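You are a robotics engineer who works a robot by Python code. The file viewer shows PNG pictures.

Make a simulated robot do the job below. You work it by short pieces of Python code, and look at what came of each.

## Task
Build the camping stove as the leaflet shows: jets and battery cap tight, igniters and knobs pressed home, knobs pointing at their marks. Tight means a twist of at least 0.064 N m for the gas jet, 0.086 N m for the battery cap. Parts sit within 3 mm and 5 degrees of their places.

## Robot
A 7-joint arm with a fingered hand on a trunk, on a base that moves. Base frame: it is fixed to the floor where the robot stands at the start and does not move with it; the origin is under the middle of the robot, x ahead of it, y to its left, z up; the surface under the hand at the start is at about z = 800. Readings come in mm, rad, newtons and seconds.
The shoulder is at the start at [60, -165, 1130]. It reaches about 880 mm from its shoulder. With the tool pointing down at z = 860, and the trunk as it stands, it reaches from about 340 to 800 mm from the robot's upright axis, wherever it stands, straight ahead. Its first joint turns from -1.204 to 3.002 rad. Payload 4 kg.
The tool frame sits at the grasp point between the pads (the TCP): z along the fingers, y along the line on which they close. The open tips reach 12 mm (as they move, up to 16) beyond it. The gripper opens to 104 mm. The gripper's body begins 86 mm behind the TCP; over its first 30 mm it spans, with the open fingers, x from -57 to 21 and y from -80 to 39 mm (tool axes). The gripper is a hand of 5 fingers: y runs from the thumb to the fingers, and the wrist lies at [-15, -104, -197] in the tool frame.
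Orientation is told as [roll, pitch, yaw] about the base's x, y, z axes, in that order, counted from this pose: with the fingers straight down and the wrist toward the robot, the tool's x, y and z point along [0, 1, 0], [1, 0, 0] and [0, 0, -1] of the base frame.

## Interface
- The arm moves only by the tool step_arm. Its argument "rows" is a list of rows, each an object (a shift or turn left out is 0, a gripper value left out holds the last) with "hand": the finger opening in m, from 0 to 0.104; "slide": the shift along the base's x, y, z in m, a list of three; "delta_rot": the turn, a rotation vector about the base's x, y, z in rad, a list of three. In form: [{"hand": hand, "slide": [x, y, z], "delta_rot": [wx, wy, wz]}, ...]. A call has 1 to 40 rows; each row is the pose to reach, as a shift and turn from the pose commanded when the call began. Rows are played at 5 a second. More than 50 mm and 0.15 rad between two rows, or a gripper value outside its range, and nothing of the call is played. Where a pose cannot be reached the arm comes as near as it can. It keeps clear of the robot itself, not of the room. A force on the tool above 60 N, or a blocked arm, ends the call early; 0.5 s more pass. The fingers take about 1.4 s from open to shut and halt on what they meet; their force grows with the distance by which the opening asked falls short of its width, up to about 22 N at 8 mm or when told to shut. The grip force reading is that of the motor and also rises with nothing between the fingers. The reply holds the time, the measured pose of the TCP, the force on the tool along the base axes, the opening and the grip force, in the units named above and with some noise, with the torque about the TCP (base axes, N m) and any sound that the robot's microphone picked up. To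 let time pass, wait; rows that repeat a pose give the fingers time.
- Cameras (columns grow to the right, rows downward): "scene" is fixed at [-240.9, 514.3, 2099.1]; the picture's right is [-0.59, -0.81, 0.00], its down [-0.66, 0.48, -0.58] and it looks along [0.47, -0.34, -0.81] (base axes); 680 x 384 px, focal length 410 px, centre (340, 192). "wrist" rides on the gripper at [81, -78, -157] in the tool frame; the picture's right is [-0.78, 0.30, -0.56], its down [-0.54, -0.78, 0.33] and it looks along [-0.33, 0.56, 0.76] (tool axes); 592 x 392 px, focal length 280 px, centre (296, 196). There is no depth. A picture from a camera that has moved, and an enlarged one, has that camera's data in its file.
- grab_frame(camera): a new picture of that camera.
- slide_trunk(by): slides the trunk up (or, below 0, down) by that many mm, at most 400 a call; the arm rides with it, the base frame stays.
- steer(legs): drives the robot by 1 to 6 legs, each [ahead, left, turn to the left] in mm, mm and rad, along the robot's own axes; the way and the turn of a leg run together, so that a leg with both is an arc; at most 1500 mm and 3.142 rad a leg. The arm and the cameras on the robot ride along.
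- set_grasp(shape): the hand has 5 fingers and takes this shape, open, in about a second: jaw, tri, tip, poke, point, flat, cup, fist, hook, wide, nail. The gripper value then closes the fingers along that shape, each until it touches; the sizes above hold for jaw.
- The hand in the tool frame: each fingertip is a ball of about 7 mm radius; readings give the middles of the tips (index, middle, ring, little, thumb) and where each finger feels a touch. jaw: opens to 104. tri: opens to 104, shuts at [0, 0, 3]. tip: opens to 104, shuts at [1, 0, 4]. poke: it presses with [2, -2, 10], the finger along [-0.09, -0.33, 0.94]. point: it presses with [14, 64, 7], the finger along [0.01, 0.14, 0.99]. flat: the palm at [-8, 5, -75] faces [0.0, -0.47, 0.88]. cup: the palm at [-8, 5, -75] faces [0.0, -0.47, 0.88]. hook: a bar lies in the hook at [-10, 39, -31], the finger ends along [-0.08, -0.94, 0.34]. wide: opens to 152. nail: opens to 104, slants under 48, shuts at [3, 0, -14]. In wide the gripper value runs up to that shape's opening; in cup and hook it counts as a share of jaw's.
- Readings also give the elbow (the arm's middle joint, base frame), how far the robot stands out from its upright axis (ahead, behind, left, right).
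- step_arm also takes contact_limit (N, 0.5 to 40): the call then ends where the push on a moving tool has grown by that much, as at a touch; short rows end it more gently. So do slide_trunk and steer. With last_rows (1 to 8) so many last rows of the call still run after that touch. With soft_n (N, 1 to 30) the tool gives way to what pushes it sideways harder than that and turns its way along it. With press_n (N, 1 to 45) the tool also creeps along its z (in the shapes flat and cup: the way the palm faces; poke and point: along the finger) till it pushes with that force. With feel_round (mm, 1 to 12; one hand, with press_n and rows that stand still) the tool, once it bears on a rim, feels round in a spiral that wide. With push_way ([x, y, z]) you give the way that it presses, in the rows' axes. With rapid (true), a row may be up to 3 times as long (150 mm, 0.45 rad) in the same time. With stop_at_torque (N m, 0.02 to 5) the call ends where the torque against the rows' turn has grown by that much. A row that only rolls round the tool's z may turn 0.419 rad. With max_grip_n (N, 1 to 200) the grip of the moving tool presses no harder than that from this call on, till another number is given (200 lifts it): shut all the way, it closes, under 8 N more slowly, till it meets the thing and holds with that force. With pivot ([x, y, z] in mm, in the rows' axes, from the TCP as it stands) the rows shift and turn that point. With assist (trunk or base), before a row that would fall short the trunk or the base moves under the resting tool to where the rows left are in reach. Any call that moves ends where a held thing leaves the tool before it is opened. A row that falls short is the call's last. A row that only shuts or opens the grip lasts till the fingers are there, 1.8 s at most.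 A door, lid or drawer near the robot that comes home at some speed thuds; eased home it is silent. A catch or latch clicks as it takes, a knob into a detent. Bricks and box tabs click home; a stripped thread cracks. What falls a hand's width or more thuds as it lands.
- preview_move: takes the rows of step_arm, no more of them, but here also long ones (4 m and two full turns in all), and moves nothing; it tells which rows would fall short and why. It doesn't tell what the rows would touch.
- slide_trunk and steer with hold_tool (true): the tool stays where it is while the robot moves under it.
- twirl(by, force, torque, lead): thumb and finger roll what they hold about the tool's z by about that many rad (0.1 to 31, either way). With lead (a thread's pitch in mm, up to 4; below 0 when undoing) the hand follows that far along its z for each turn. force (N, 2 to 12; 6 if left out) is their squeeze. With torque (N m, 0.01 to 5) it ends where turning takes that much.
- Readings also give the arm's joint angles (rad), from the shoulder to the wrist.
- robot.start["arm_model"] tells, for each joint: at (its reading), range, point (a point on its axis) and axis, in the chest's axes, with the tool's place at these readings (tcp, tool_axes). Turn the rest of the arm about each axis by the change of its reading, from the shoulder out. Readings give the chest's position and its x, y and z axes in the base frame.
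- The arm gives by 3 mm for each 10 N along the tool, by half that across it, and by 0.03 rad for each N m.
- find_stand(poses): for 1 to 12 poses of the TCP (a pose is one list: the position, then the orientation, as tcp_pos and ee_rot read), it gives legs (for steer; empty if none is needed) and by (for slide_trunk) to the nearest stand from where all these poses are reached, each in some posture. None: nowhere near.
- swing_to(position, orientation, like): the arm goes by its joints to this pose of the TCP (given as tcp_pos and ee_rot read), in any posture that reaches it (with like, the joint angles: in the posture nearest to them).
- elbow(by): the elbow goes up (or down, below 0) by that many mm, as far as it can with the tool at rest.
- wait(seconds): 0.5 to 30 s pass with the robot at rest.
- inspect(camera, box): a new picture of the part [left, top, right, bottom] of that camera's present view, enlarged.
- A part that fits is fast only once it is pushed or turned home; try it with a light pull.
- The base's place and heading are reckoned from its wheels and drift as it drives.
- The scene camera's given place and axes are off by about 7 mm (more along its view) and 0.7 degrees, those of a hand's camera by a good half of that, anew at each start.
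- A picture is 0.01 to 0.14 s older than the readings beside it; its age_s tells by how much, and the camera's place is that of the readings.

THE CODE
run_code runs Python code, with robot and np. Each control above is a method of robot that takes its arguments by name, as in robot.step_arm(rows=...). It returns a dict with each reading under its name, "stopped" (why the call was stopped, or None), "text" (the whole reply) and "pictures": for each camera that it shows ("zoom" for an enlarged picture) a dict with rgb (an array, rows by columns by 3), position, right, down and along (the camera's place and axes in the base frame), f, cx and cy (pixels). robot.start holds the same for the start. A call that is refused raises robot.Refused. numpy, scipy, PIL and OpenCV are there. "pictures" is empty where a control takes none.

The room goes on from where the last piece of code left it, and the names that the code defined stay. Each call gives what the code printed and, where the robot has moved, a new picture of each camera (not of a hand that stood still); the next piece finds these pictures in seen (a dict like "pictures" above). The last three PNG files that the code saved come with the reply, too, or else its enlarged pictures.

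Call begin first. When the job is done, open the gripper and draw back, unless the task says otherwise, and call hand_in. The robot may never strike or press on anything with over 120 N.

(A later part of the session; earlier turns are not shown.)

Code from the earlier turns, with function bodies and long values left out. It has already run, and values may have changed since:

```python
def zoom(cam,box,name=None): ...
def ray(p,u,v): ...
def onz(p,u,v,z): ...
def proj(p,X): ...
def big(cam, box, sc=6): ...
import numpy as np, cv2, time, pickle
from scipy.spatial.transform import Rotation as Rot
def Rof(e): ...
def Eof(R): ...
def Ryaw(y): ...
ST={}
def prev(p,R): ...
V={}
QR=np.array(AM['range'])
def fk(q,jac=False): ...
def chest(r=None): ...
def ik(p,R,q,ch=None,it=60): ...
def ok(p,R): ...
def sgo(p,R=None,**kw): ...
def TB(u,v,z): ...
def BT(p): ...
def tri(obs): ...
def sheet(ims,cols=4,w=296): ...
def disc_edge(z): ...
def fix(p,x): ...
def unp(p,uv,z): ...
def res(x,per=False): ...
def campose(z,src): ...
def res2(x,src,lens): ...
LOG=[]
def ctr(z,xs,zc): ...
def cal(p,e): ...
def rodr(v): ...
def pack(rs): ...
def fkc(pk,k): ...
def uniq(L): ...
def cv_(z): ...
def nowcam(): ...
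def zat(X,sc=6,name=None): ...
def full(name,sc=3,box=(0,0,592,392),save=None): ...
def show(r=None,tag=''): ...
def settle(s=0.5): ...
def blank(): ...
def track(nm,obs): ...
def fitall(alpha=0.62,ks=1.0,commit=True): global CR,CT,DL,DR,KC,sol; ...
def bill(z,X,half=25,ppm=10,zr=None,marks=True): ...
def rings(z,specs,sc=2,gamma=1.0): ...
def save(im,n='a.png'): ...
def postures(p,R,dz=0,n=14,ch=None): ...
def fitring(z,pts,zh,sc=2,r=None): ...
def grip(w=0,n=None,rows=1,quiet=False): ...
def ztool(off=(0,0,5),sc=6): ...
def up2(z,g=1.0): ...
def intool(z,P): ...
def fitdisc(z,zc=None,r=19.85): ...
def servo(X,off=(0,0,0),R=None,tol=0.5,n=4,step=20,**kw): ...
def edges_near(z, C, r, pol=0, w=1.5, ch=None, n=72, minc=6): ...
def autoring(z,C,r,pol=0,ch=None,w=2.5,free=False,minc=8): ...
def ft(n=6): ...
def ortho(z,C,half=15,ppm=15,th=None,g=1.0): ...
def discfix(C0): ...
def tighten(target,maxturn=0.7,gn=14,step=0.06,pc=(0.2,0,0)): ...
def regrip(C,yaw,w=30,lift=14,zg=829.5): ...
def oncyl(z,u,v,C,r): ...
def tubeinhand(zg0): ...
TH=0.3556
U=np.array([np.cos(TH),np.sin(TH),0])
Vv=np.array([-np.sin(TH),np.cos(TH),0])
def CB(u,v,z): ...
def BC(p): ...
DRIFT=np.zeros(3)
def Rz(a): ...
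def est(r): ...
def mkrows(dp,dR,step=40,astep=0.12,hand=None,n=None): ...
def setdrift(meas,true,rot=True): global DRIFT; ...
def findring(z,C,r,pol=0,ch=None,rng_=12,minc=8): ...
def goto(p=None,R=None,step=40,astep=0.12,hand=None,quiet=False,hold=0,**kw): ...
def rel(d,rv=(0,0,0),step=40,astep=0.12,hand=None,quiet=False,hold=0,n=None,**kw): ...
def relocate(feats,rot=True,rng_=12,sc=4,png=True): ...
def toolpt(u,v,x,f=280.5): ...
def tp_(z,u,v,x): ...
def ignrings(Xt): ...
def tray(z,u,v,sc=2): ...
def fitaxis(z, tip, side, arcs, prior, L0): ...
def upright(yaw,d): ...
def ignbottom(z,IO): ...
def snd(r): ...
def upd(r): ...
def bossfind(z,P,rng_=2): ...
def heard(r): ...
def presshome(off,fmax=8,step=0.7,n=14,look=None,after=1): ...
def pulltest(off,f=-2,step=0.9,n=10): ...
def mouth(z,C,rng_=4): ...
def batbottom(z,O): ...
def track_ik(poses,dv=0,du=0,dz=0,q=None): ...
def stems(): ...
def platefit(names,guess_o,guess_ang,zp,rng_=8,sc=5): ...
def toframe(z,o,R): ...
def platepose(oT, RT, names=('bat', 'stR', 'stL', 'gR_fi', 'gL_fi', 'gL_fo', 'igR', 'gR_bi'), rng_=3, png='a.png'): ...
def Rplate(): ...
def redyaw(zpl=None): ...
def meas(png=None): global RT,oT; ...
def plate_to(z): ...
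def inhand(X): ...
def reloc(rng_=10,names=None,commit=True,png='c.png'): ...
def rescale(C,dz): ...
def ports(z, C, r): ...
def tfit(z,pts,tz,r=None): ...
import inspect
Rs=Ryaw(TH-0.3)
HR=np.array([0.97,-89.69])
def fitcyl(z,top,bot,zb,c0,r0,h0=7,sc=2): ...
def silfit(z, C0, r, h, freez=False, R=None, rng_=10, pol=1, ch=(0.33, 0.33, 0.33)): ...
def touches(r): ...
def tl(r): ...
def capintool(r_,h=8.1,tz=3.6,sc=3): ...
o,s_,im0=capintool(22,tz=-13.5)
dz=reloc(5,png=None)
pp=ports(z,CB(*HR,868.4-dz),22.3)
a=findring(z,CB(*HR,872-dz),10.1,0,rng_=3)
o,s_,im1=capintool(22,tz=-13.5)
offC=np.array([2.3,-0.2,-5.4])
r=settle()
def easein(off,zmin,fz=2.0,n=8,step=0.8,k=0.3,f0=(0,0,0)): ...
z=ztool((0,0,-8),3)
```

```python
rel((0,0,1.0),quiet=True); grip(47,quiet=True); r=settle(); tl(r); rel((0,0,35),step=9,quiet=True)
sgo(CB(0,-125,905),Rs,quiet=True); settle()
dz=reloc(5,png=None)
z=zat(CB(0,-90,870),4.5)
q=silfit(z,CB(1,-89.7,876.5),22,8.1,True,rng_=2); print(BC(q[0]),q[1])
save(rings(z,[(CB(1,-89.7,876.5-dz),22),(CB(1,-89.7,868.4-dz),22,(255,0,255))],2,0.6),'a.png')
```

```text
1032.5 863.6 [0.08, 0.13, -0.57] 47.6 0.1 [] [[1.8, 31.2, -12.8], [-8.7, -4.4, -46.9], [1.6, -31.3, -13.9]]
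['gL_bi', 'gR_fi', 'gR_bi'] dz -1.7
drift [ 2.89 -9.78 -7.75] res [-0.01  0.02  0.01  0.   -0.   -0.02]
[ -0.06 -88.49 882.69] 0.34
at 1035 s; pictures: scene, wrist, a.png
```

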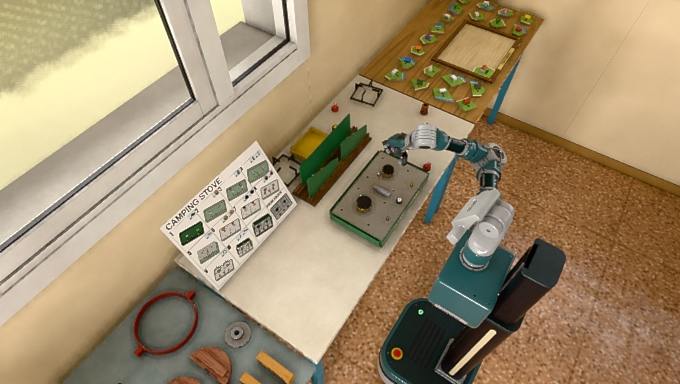

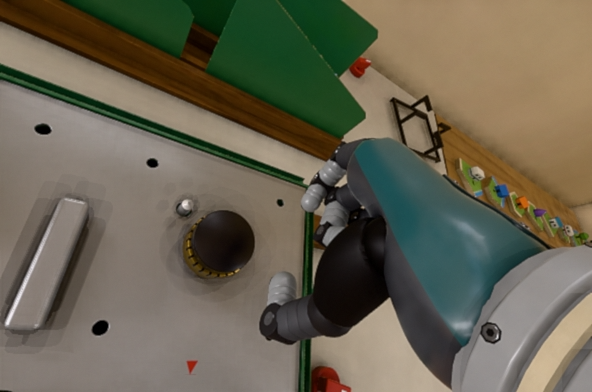

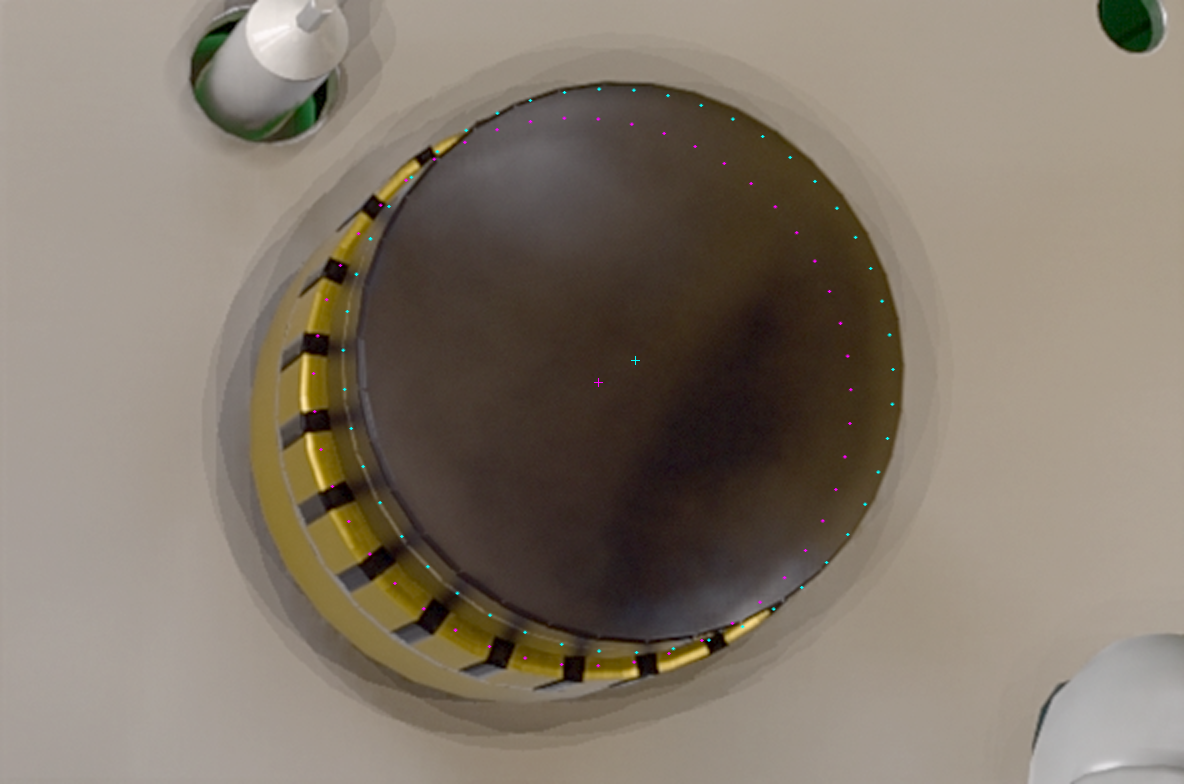

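```python
pts=[(620,82),(520,103),(435,160),(385,230),(360,335),(365,415),(415,530),(460,575),(553,628),(650,641),(745,622),(830,560),(885,470),(903,365),(885,260),(820,160),(730,100)]
for zh in (876.5,878.2,880,882):
    f=fitring(z,pts,zh); print(zh,BC(np.r_[f[0][:2],zh]),f[0][2],f[1])
print('dz',dz)
sgo(CB(-10,-5,895),Ryaw(TH-0.55),quiet=True); settle()
dz=reloc(5,png=None)
z2=zat(CB(0,-90,868),6)
if z2 is not None: save(rings(z2,[(CB(1,-89.7,876.5-dz),22),(CB(1,-89.7,868.4-dz),22,(255,0,255))],2,0.6),'a.png')
```

```text
876.5 [  2.47 -91.2  876.5 ] 22.258097006161456 0.19
878.2 [  1.96 -90.62 878.2 ] 22.057556884882054 0.18
880 [  1.43 -90.01 880.  ] 21.845220285872532 0.18
882 [  0.84 -89.33 882.  ] 21.609290731423602 0.18
dz -1.698563232340689
['gL_fi', 'gL_bi', 'gR_bi'] dz 0.93
drift [  4.33 -10.22  -8.84] res [ 0.01  0.01 -0.02  0.01  0.01 -0.01]
at 1037 s; pictures: scene, wrist, a.png
```

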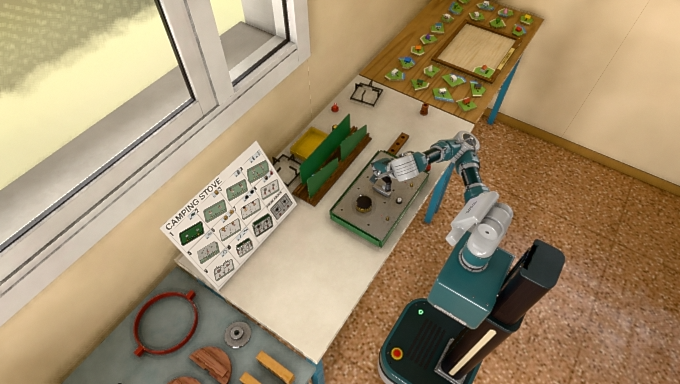

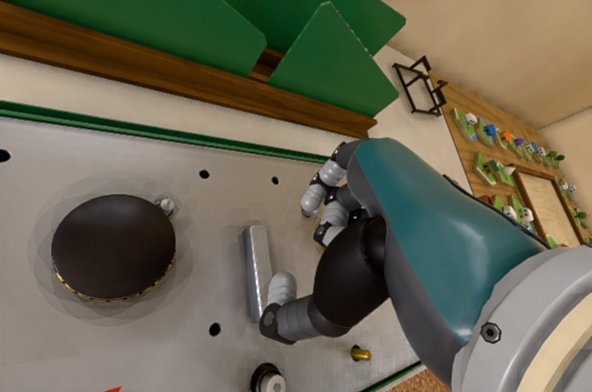

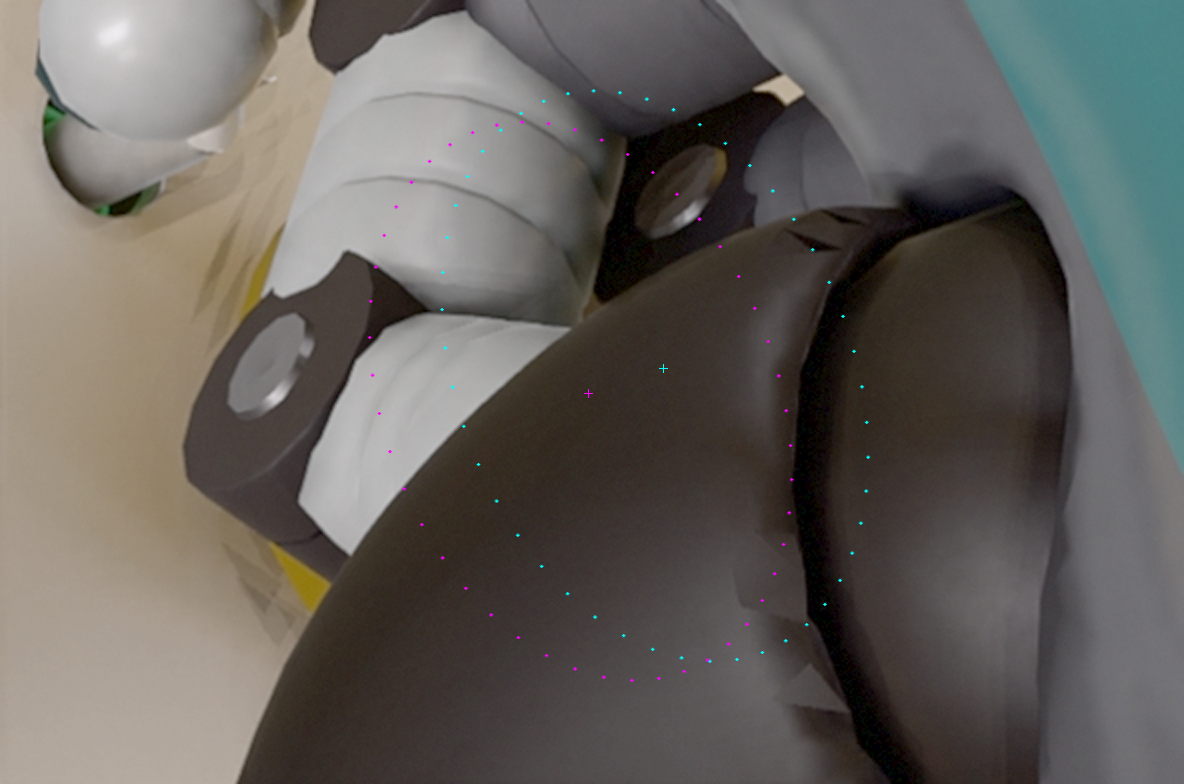

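```python
rel((0,0,15),quiet=True)
sgo(CB(-70,-140,900),Ryaw(TH-0.2),quiet=True); settle()
dz=reloc(5,png=None)
z2=zat(CB(0,-90,868),6)
save(rings(z2,[(CB(0,-90,876.5-dz),22),(CB(0,-90,853-dz),23,(255,0,255))],2,0.6),'a.png')
```

```text
['gL_bi', 'gR_fo', 'gR_fi', 'gR_bo', 'gR_bi'] dz -1.36
drift [ 3.45 -9.78 -7.82] res [ 0.02  0.01 -0.08  0.06  0.   -0.14  0.    0.02  0.06  0.06]
at 1039 s; pictures: scene, wrist, a.png
```

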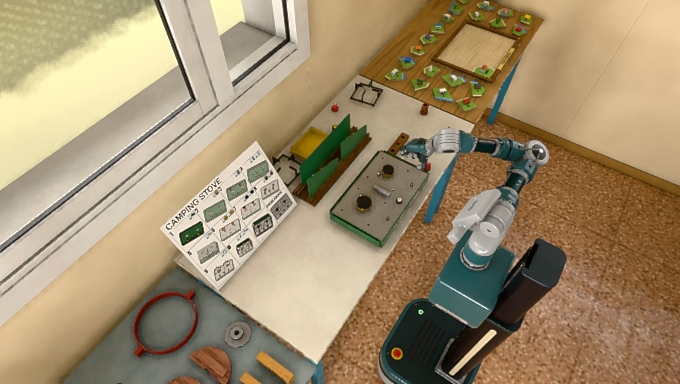

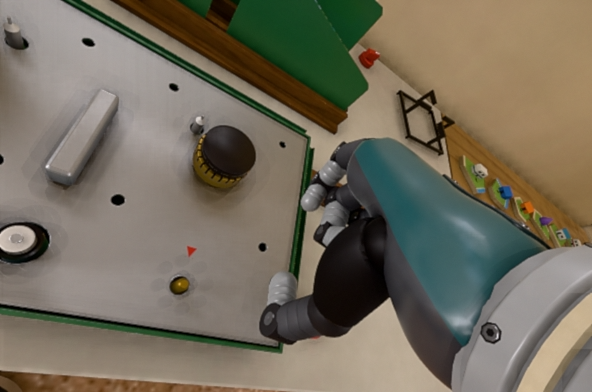

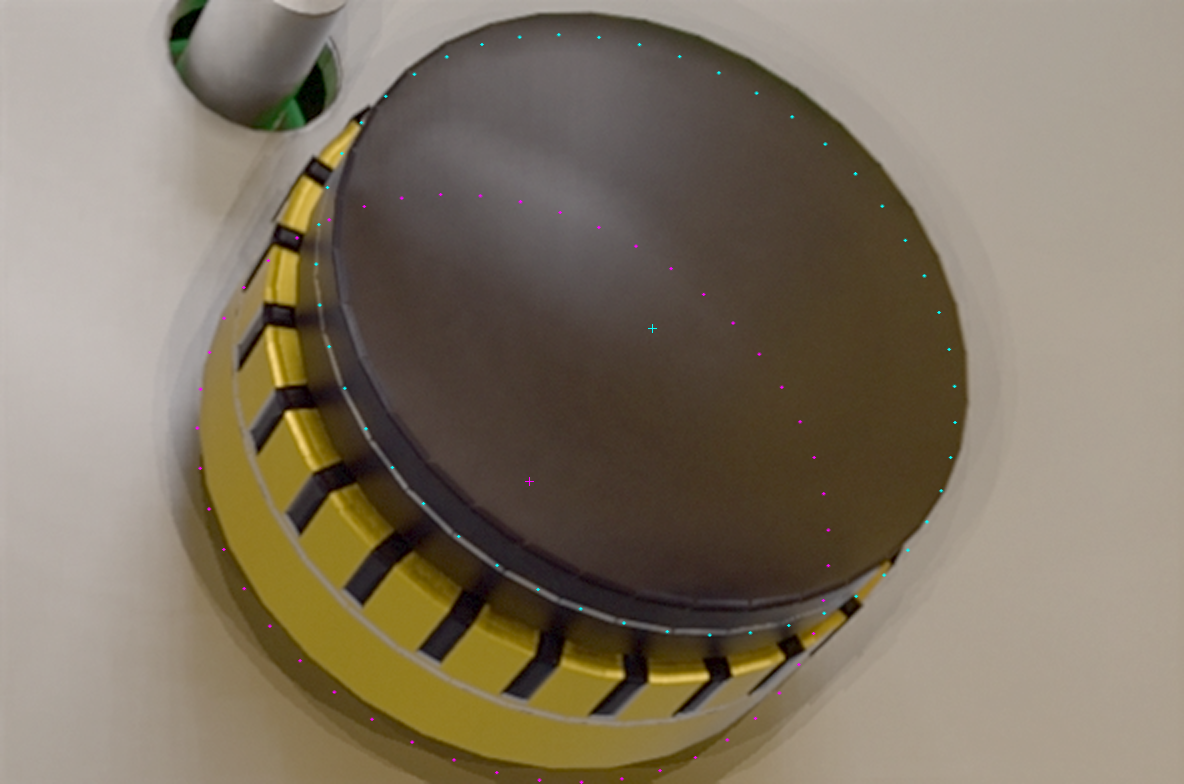

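```python
pts2=[(575,12),(470,35),(390,92),(350,165),(337,240),(350,310),(395,415),(470,505),(580,573),(690,603),(760,603),(870,572),(940,495),(968,395),(955,300),(905,195),(830,115),(720,42)]
f=fitring(z2,pts2,876.5-dz); print(BC(np.r_[f[0][:2],876.5]),f)
rel((0,0,20),quiet=True)
r=upd(robot.set_grasp(shape='tri')); grip(58,quiet=True); settle(); print(ST['r']['width'])
Rs2=Rs@Rot.from_rotvec([-0.014,0,0]).as_matrix()
sgo(CB(0,-100,902),Rs2,quiet=True); settle()
dz=reloc(5,png=None)
servo(CB(0,-90,886),(0.6,-0.2,3.6),Rs2,n=2)
servo(CB(0,-90,874-dz),(0.6,-0.2,3.6),Rs2,n=4,step=4,contact_limit=2)
z=ztool((0,0,5),3); save(rings(z,[(CB(0,-90,876.5-dz),22)],2,0.6),'a.png')
```

```text
[  2.41 -90.59 876.5 ] (array([ 444.5 , -217.28,   21.92]), np.float64(0.12))
57.8
['gL_bi', 'gR_fo', 'gR_fi', 'gR_bi'] dz -0.05
drift [ 2.66 -9.25 -4.63] res [-0.03 -0.    0.01  0.02 -0.03  0.    0.05 -0.02]
servo 1 err [-0.58  0.21 -0.33] rot [ 0.86 -5.24  3.65] mrad
servo 3 err [ 0.47  0.01 -0.14] rot [ 5.35 -1.94 -5.95] mrad
at 1050 s; pictures: scene, wrist, a.png
```

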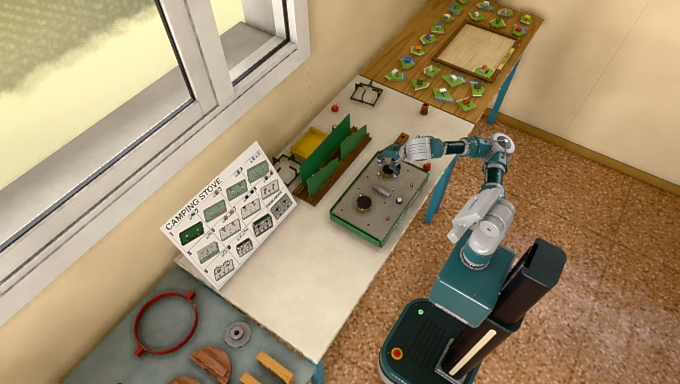

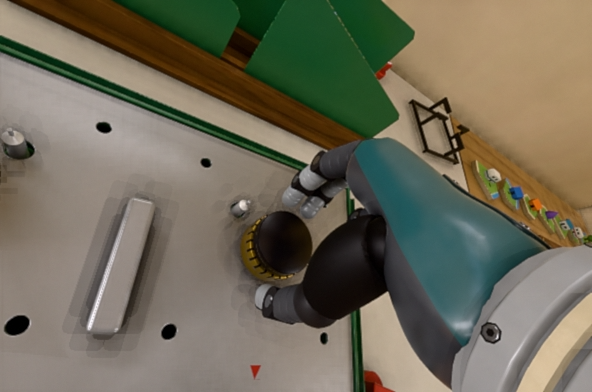

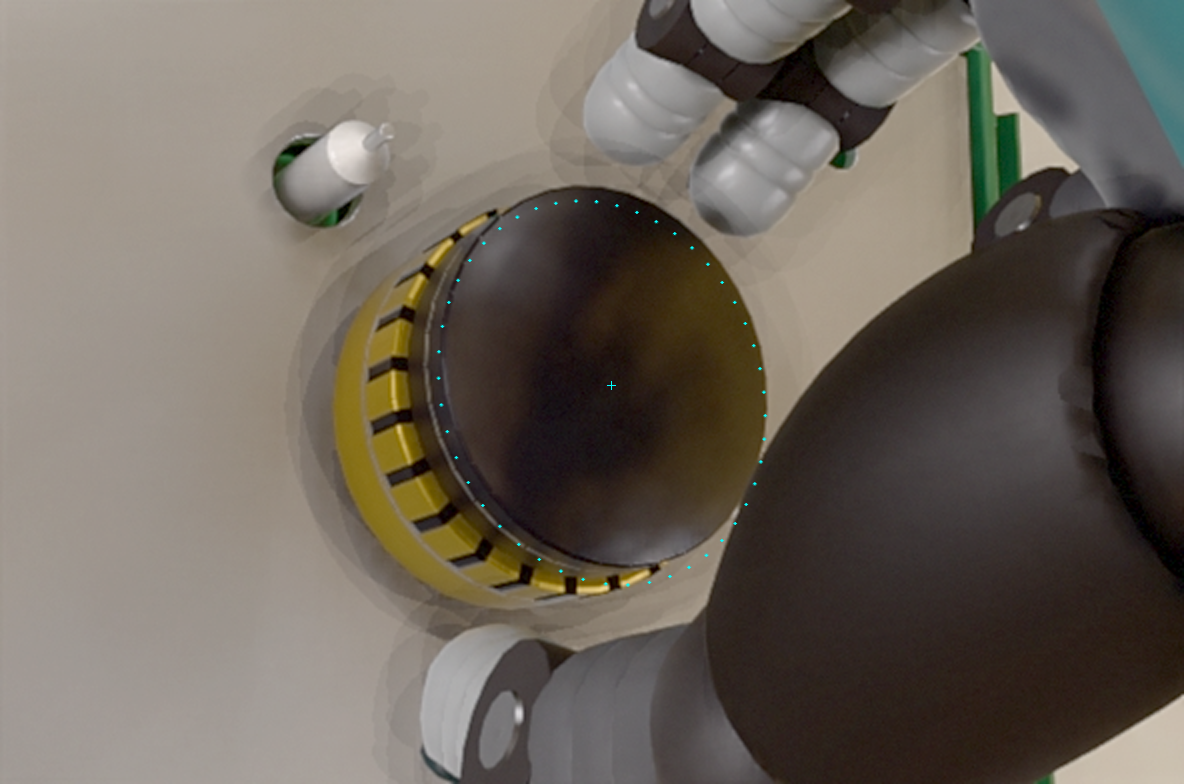

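```python
r=grip(0,3,quiet=True); tl(r); r=settle(); tl(r)
z=ztool((0,0,5),3); im0=rings(z,[(CB(0,-90,876.5-dz),22)],1,0.6)
grip(56,quiet=True); rel((0,0,28),step=9,quiet=True)
sgo(CB(-70,-140,912),Ryaw(TH-0.2),quiet=True); settle()
dz=reloc(5,png=None)
z2=zat(CB(0,-90,868),6)
save(im0,'b.png');save(rings(z2,[(CB(0,-90,876.5-dz),22),(CB(0,-90,853-dz),23,(255,0,255))],2,0.6),'a.png')
```

```text
1051.6 877.8 [-0.2, -0.07, 0.16] 38.3 2.8 [[7.3, 19.7, 3.9], [-7.0, 18.4, 3.6], [1.2, -21.7, 4.4]] [[8.8, 26.2, 4.0], [-9.2, 24.8, 4.7], [0.3, -28.1, 3.1]]
1052.1 877.8 [-0.22, -0.2, 0.15] 37.4 3.2 [[8.4, 20.9, 3.7], [-7.0, 18.7, 2.9], [0.8, -21.6, 2.7]] [[8.8, 26.2, 4.0], [-9.2, 24.8, 4.7], [0.3, -28.1, 3.1]]
['gL_bi', 'gR_fo', 'gR_fi', 'gR_bo', 'gR_bi'] dz -0.99
drift [ 2.77 -9.23 -5.3 ] res [-0.01  0.   -0.02 -0.    0.02 -0.07 -0.06 -0.    0.06  0.07]
at 1056 s; pictures: scene, wrist, b.png, a.png
```

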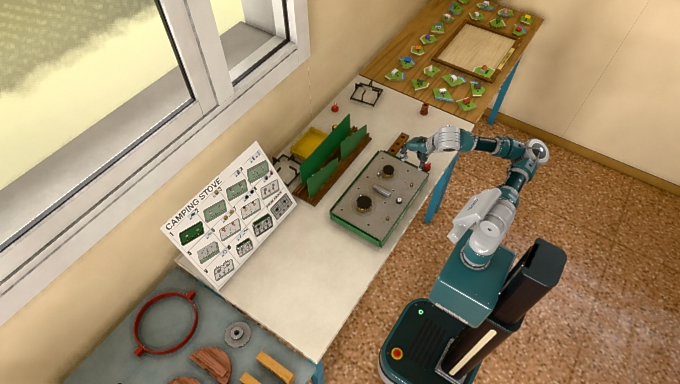

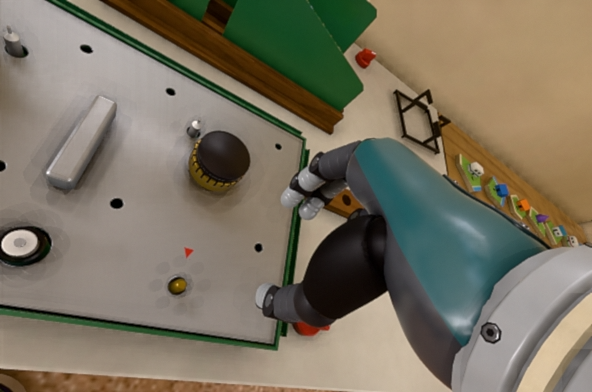

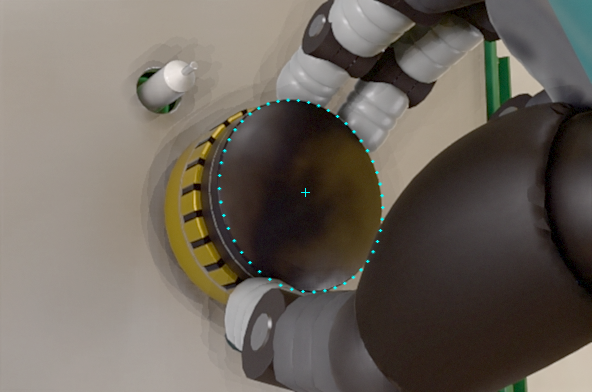

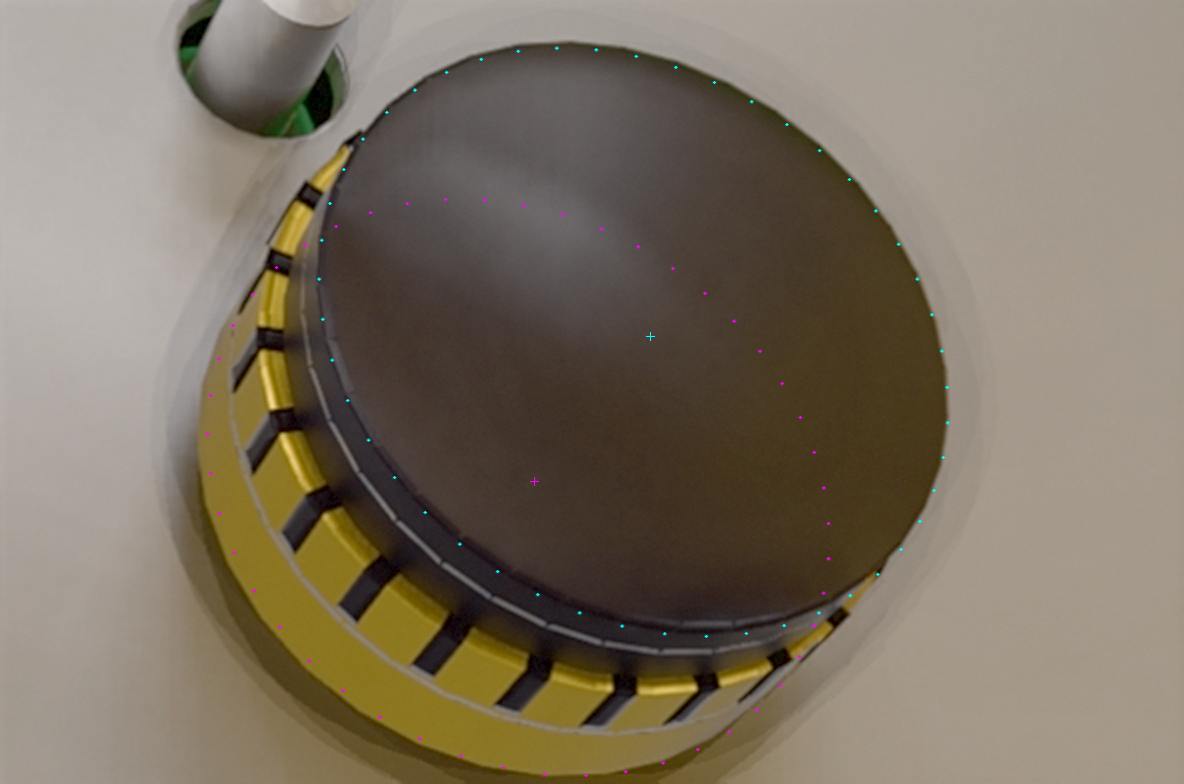

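```python
rel((0,0,90),quiet=True)
P=TB(540,-600,1000); R_=Ryaw(TH+0.1)
print(ok(P,R_))
sgo(P,R_,quiet=True); settle()
full('back1',2,save='a.png')
print(ST['r']['text'])
```

```text
PREVIEW: would fall short: row 8 (row 8: the arm is stretched; short by 4.0 mm and 0.0 rad; the last pose is in reach with the trunk moved by 50.0 mm; with assist the robot looks for a place from which the rows are in reach)
False
PREVIEW: would fall short: row 8 (row 8: the arm is stretched; short by 4.0 mm and 0.0 rad; the last pose is in reach with the trunk moved by 50.0 mm; with assist the robot looks for a place from which the rows are in reach)
Traceback (most recent call last):
  File "code163", line 4, in <module>
    sgo(P,R_,quiet=True); settle()
    ~~~^^^^^^^^^^^^^^^^^
AssertionError: not reachable
at 1057 s; pictures: scene, wrist
```

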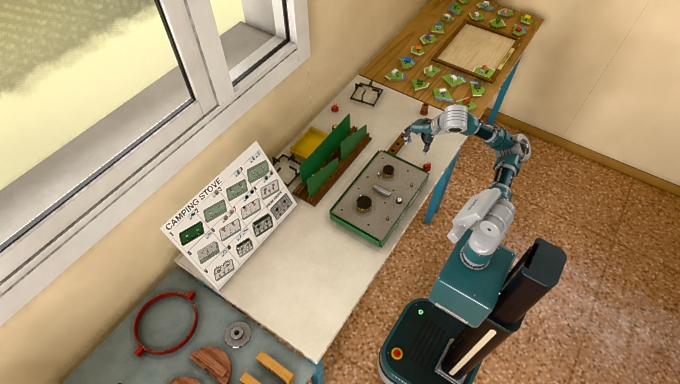

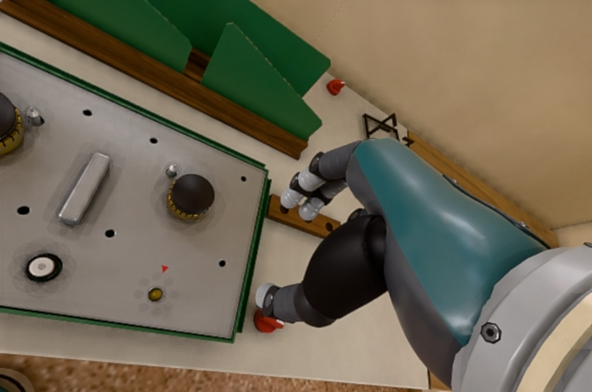

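```python
print(ST['r'].keys())
last=None
for l_ in LOG:
    k=[kk for kk in l_ if 'heading' in kk or kk.startswith('robot') or kk=='base']
    if not k: continue
    b=np.array(l_[k[0]]); 
    if last is None or np.abs(b[:2]-last[:2]).max()>15:
        print(l_['time'],BT(np.r_[b[:2],0])[:2].round(0),b[2],l_.get('chest position',l_.get('chest_position')))
    last=b
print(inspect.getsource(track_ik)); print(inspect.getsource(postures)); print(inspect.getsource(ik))
```

```text
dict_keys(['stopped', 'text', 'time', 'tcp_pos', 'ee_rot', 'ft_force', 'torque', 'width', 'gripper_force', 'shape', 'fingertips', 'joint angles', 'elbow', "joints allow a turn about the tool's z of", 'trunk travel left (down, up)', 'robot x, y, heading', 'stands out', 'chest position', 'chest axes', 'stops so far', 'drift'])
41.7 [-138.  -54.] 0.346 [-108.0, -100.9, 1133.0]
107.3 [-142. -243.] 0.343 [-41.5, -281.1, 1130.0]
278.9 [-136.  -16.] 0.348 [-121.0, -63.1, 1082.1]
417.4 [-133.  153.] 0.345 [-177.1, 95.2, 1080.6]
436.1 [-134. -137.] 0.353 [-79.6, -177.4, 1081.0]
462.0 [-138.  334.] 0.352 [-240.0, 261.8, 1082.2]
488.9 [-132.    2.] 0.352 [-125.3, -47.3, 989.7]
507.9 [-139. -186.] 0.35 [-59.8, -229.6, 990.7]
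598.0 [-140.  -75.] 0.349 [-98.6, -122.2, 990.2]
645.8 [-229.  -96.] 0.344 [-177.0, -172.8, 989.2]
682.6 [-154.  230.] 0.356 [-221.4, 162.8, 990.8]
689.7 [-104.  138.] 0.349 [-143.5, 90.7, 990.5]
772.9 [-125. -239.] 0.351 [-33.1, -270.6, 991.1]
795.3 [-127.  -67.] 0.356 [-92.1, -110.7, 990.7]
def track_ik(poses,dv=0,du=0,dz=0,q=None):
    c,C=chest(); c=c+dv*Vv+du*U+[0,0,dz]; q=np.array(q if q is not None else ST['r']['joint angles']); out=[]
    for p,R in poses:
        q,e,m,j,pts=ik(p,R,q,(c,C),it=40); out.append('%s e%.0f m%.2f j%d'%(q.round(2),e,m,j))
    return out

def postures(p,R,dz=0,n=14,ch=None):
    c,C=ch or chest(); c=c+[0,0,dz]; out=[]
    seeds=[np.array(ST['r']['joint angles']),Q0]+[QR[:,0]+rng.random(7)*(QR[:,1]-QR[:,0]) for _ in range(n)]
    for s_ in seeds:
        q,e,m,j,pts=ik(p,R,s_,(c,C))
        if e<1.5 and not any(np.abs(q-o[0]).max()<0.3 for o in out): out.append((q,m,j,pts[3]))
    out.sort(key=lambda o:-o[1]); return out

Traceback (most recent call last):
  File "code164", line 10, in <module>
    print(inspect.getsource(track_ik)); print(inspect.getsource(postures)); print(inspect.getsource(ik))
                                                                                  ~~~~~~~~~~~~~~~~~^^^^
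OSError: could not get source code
at 1057 s; pictures: none, as the robot has not moved
```

```python
print(QR.round(2), np.round(ST['r']['joint angles'],2))
def test(targets,bu,bv,cz):
    c,C=chest(); b=BT(c); ch=(c+(bu-b[0])*U+(bv-b[1])*Vv+[0,0,cz-c[2]],C)
    for nm,p,R in targets:
        o=postures(p,R,ch=ch,n=6)
        q,e,m,j,pts=ik(p,R,np.array(ST['r']['joint angles']),ch)
        print('  ',nm,'| near: e%.0f m%.2f j%d'%(e,m,j),q.round(2),'elbow',BT(pts[3]).round(0),'| best',[(round(x[1],2),x[2]) for x in o[:2]])
T1=[('bcap90',TB(657,-476,822),Ryaw(TH+1.57)),('bcap60',TB(657,-476,822),Ryaw(TH+1.05)),('bcap90hi',TB(657,-476,960),Ryaw(TH+1.57)),('knobB0',TB(741,-581,820),Ryaw(TH)),('knobB45',TB(741,-581,820),Ryaw(TH+.8)),('knobB90',TB(741,-581,820),Ryaw(TH+1.57)),('knobB-45',TB(741,-581,820),Ryaw(TH-.8))]
for bu,bv,cz in [(-100,-400,990),(-100,-400,1100),(-30,-400,1100),(20,-400,1130)]:
    print(bu,bv,cz); test(T1,bu,bv,cz)
```

```text
[[-1.15  2.97]
 [-0.4   2.57]
 [-2.57  2.57]
 [ 0.03  2.51]
 [-2.86  2.86]
 [-2.01  2.01]
 [-3.    3.  ]] [ 1.52  1.48 -0.76  2.16  1.5  -1.78  0.81]
-100 -400 990
   bcap90 | near: e50 m0.30 j4 [ 1.53  0.17 -1.06  0.33  1.7  -1.57 -1.4 ] elbow [ 298. -558. 1011.] | best []
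   bcap60 | near: e0 m0.14 j4 [ 1.57  0.09 -1.01  0.17  1.56 -1.31 -1.04] elbow [ 298. -575. 1000.] | best [(np.float64(0.15), 4), (np.float64(0.14), 4)]
   bcap90hi | near: e67 m0.05 j4 [ 1.79  0.06 -1.02  0.09  1.66 -1.72 -1.41] elbow [ 290. -609. 1047.] | best []
   knobB0 | near: e24 m0.00 j4 [ 1.59  0.06 -1.15  0.03  1.16 -0.96 -0.03] elbow [ 295. -610.  986.] | best []
   knobB45 | near: e73 m0.00 j4 [ 1.58  0.14 -1.    0.03  1.5  -1.22 -1.01] elbow [ 290. -636.  978.] | best []
   knobB90 | near: e135 m0.30 j4 [ 1.54  0.29 -1.02  0.33  1.63 -1.62 -1.51] elbow [ 295. -602. 1014.] | best []
   knobB-45 | near: e42 m0.02 j4 [ 1.59 -0.04 -1.23  0.06  0.68 -1.2   0.98] elbow [ 298. -576.  987.] | best []
-100 -400 1100
   bcap90 | near: e57 m0.00 j4 [ 1.44  0.04 -1.09  0.03  1.73 -1.47 -1.65] elbow [ 292. -601. 1044.] | best []
   bcap60 | near: e4 m0.15 j4 [ 1.4   0.09 -1.03  0.19  1.6  -1.17 -1.13] elbow [ 297. -558. 1064.] | best []
   bcap90hi | near: e51 m0.30 j4 [ 1.57  0.17 -1.05  0.33  1.69 -1.6  -1.38] elbow [ 297. -559. 1135.] | best []
   knobB0 | near: e33 m0.00 j4 [ 1.42  0.06 -1.27  0.03  1.28 -0.8  -0.04] elbow [ 290. -611. 1043.] | best []
   knobB45 | near: e82 m0.00 j4 [ 1.42  0.14 -1.02  0.03  1.59 -1.09 -1.1 ] elbow [ 284. -634. 1035.] | best []
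   knobB90 | near: e140 m0.30 j4 [ 1.39  0.29 -1.06  0.33  1.69 -1.5  -1.59] elbow [ 295. -599. 1072.] | best []
   knobB-45 | near: e45 m0.30 j4 [ 1.39  0.09 -1.3   0.33  0.64 -1.18  1.18] elbow [ 294. -525. 1059.] | best []
-30 -400 1100
   bcap90 | near: e0 m0.46 j4 [ 1.34  0.25 -1.12  0.5   1.76 -1.44 -1.41] elbow [ 355. -628. 1032.] | best [(np.float64(0.46), 4)]
   bcap60 | near: e0 m0.87 j2 [ 1.23  0.47 -1.13  1.02  1.55 -1.11 -0.66] elbow [ 324. -701. 1004.] | best [(np.float64(0.87), 2)]
   bcap90hi | near: e0 m0.42 j6 [ 1.55  0.27 -1.15  0.54  1.82 -1.59 -1.27] elbow [ 361. -634. 1102.] | best [(np.float64(0.5), 4), (np.float64(0.47), 6)]
   knobB0 | near: e0 m0.84 j4 [ 1.27  0.44 -1.16  0.87  0.93 -1.    0.43] elbow [ 331. -692. 1014.] | best [(np.float64(0.84), 4), (np.float64(0.44), 7)]
   knobB45 | near: e3 m0.13 j4 [ 1.4   0.22 -1.    0.17  1.57 -1.11 -1.04] elbow [ 363. -609. 1061.] | best []
   knobB90 | near: e79 m0.00 j4 [ 1.45  0.18 -1.09  0.03  1.73 -1.55 -1.76] elbow [ 353. -648. 1048.] | best []
   knobB-45 | near: e0 m0.63 j4 [ 1.34  0.24 -1.26  0.67  0.62 -1.34  1.28] elbow [ 355. -623. 1030.] | best [(np.float64(0.64), 4), (np.float64(0.63), 4)]
20 -400 1130
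   bcap90 | near: e0 m0.69 j6 [ 1.21  0.46 -1.16  0.96  1.77 -1.32 -1.22] elbow [ 373. -696. 1026.] | best [(np.float64(0.69), 6), (np.float64(0.61), 6)]
   bcap60 | near: e0 m0.98 j6 [ 1.14  0.61 -1.17  1.29  1.5  -1.03 -0.53] elbow [ 344. -741. 1016.] | best [(np.float64(0.98), 6), (np.float64(0.51), 6)]
   bcap90hi | near: e0 m0.53 j6 [ 1.43  0.49 -1.16  1.02  1.85 -1.48 -1.06] elbow [ 384. -706. 1093.] | best [(np.float64(0.67), 3), (np.float64(0.53), 6)]
   knobB0 | near: e0 m0.98 j6 [ 1.17  0.6  -1.19  1.18  0.86 -1.02  0.62] elbow [ 349. -738. 1023.] | best [(np.float64(0.98), 6), (np.float64(0.81), 6)]
   knobB45 | near: e0 m0.79 j4 [ 1.2   0.53 -1.09  0.83  1.54 -1.03 -0.69] elbow [ 363. -719. 1029.] | best [(np.float64(0.79), 4), (np.float64(0.72), 6)]
   knobB90 | near: e38 m0.00 j4 [ 1.4   0.19 -1.11  0.03  1.77 -1.53 -1.8 ] elbow [ 399. -653. 1061.] | best []
   knobB-45 | near: e0 m0.57 j6 [ 1.26  0.41 -1.32  1.04  0.62 -1.44  1.46] elbow [ 383. -681. 1036.] | best [(np.float64(0.57), 6), (np.float64(0.25), 2)]
at 1057 s; pictures: none, as the robot has not moved
```

```python
r=upd(robot.slide_trunk(by=155)); show(r)
r=upd(robot.steer(legs=[[0,-320,0]])); show(r); print(BT(np.r_[r['robot x, y, heading'][:2],0]), r['chest position'])
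zs=zoom('scene',[400,80,640,300]); save(zs['rgb'],'a.png')
```

```text
t 1059.8 p [ 394.5 -289.  1158. ] e [0.   0.   0.15] raw [395.1, -280.6, 1157.1] F [0.2, -0.6, 0.1] T [-0.02, -0.01, -0.02] w 56.3 g 0.0 stop: None
    | stops so far: 1, the hardest at 63 N
 t 1062.9 p [ 507.5 -588.9 1158.7] e [0.01 0.   0.15] raw [506.7, -580.4, 1158.6] F [0.2, -0.5, -0.8] T [0.0, -0.02, 0.02] w 56.3 g 0.0 stop: None
    | stops so far: 1, the hardest at 63 N
[-124.99 -387.96    0.  ] [19.9, -411.9, 1151.5]
at 1063 s; pictures: scene, wrist, a.png
```

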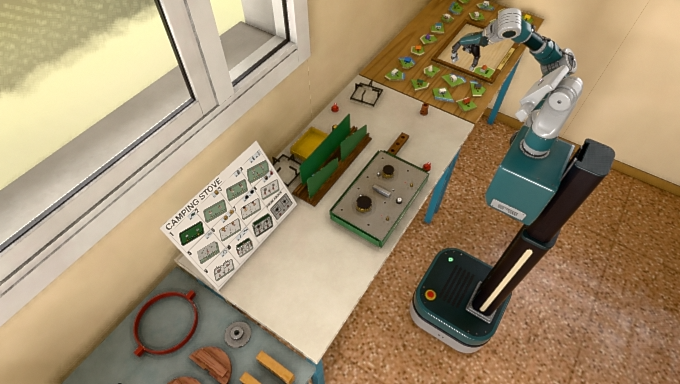

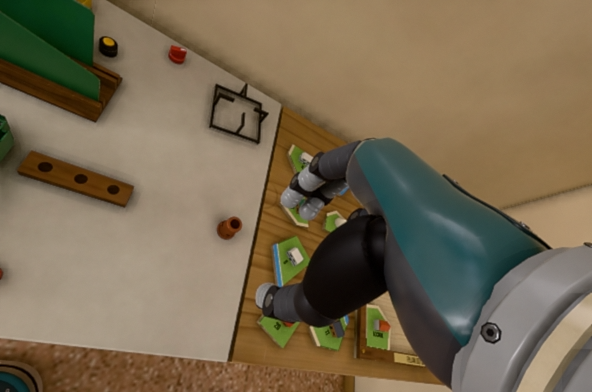

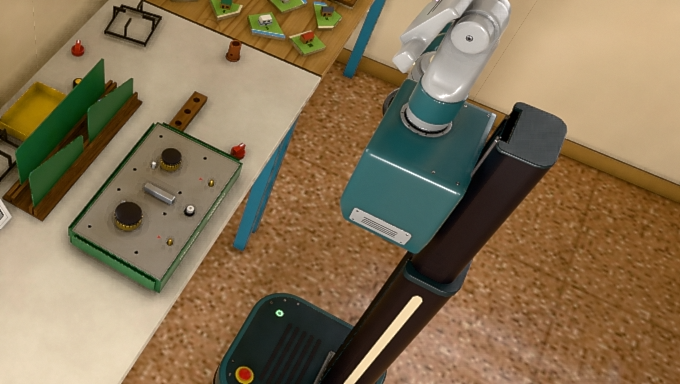

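```python
r=upd(robot.steer(legs=[[125,0,0]])); show(r); print(BT(np.r_[r['robot x, y, heading'][:2],0]), r['chest position'])
sgo(TB(400,-440,990),Ryaw(TH+0.4),quiet=True); settle()
dz=reloc(12); print(DRIFT)
```

```text
t 1064.7 p [ 626.1 -546.3 1158.2] e [0.   0.   0.15] raw [623.0, -535.6, 1156.7] F [-0.7, -0.5, 1.2] T [0.03, -0.01, 0.0] w 56.3 g 0.1 stop: None
    | stops so far: 1, the hardest at 63 N
[  -0.17 -389.94    0.  ] [135.3, -367.1, 1150.8]
['gL_bi', 'gR_fo', 'gR_bo', 'gR_bi'] dz -0.39
drift [ 1.29 -8.63 -4.7 ] res [-0.    0.03  0.05  0.   -0.05 -0.03  0.    0.01]
[ 1.29 -8.63 -0.  ]
at 1067 s; pictures: scene, wrist, c.png
```

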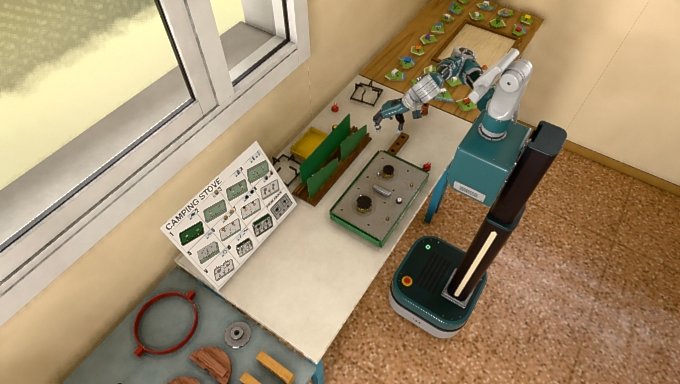

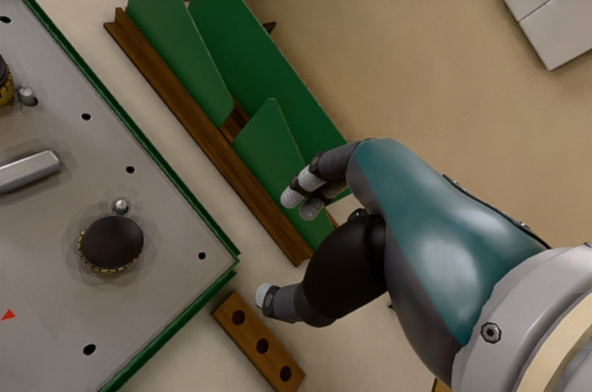

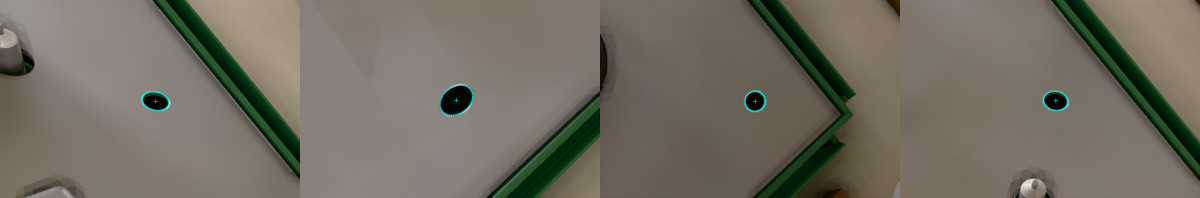

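```python
full('sill1',1)
sgo(TB(560,-600,990),Ryaw(TH+0.5),quiet=True); settle()
full('back1',2,save='a.png')
sgo(TB(660,-600,940),Ryaw(TH+0.7),quiet=True); settle()
full('back2',2,save='b.png')
```

```text
at 1071 s; pictures: scene, wrist, a.png, b.png
```

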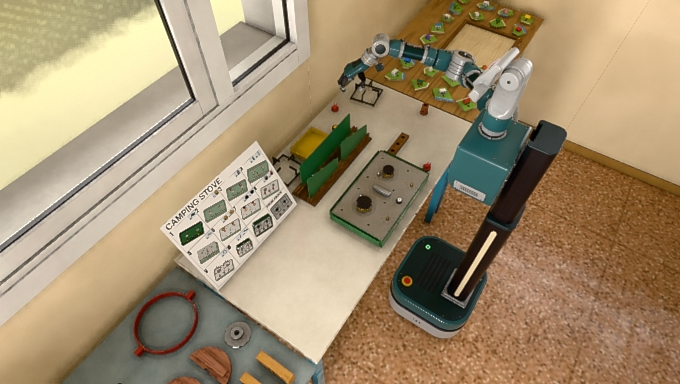

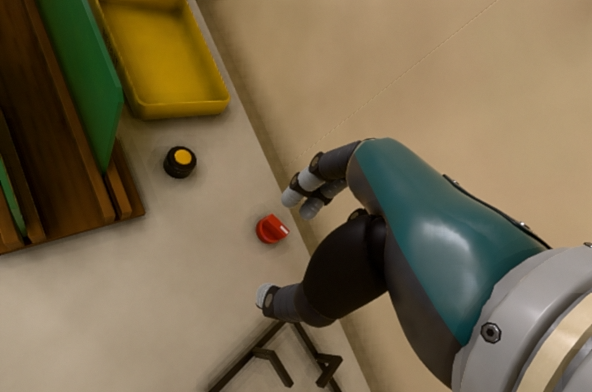

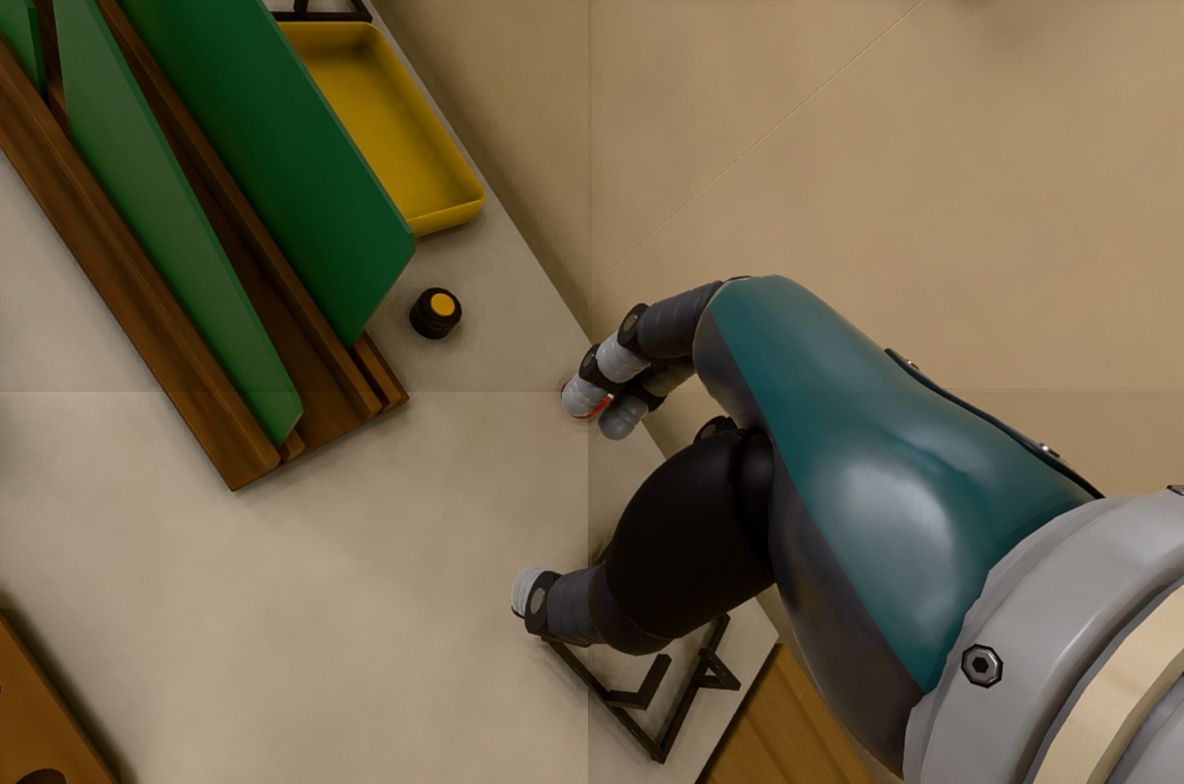

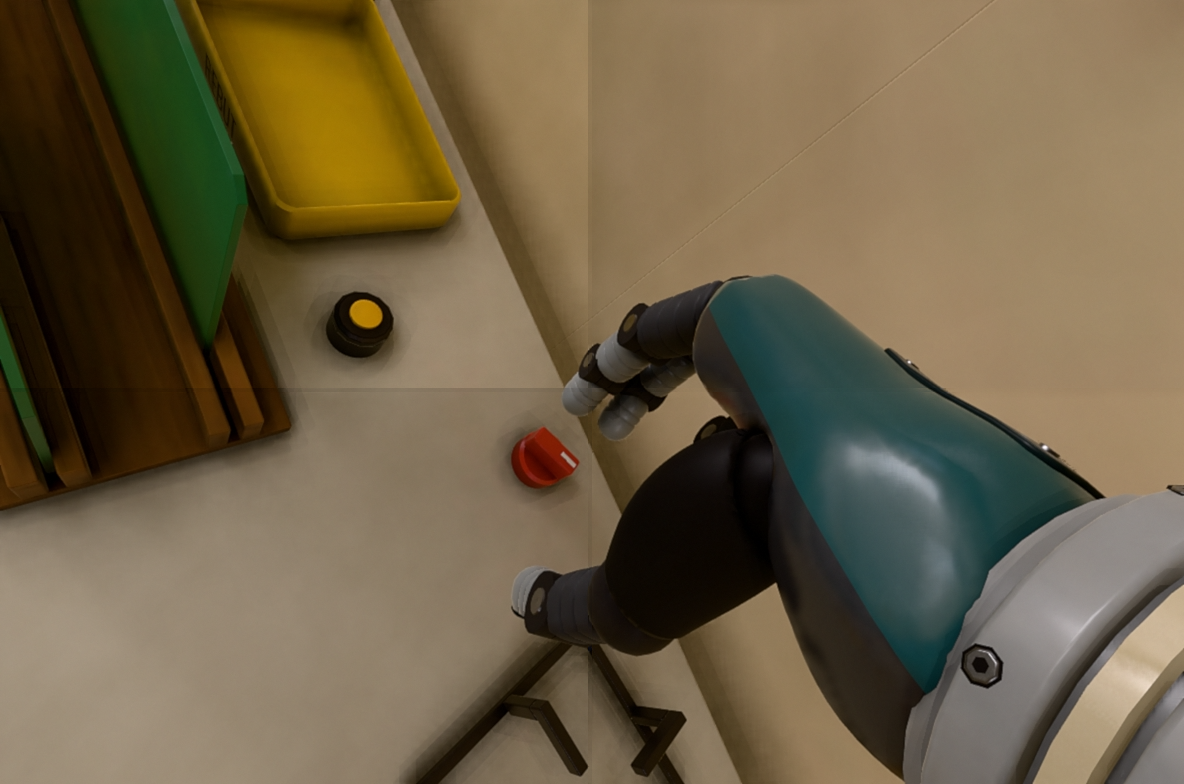

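```python
b1,b2=V['back1'],V['back2']
for nm,p1,p2 in [('shield top corner',(414,236),(243,174)),('shield corner2',(415,250),(248,202)),('rack back corner',(409,399),(291,428)),('bcap top',(442,305),(366,314)),('tray corner',(484,196),(459,197)),('side shield tip',(302,413),None)]:
    if p2: X,res=tri([(b1,*p1),(b2,*p2)]); print(nm,BT(X).round(1),res)
for z_,pts in [(b1,[(430,110),(520,240),(778,640)]),(b2,[(420,80),(545,350),(735,765)])]:
    print([BT(unp(z_,[p],800)[0]).round(0) for p in pts])
Xb=tri([(b1,442,305),(b2,366,314)])[0]
za=zat(Xb-[0,0,10],6); zk=zat(TB(741,-581,815),6); zt=zat(TB(650,-360,820),4)
V['bc_a']=za; V['kb_a']=zk
save(rings(za,[],2,0.6),'a.png'); save(rings(zk,[],2,0.8),'b.png'); save(rings(zt,[],1,0.7),'c.png')
```

```text
shield top corner [ 595.9 -474.5  937.2] [0.33 0.33]
shield corner2 [ 596.9 -478.   929.4] [0.28 0.28]
rack back corner [ 612.3 -519.   805.9] [0.62 0.62]
bcap top [ 661.6 -474.8  822.4] [0.39 0.39]
tray corner [ 744.6 -409.5  826.2] [0.41 0.41]
[array([ 770., -312.,  800.]), array([ 776., -441.,  800.]), array([ 775., -846.,  800.])]
[array([ 773., -296.,  800.]), array([ 777., -513.,  800.]), array([ 780., -804.,  800.])]
at 1071 s; pictures: a.png, b.png, c.png
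```

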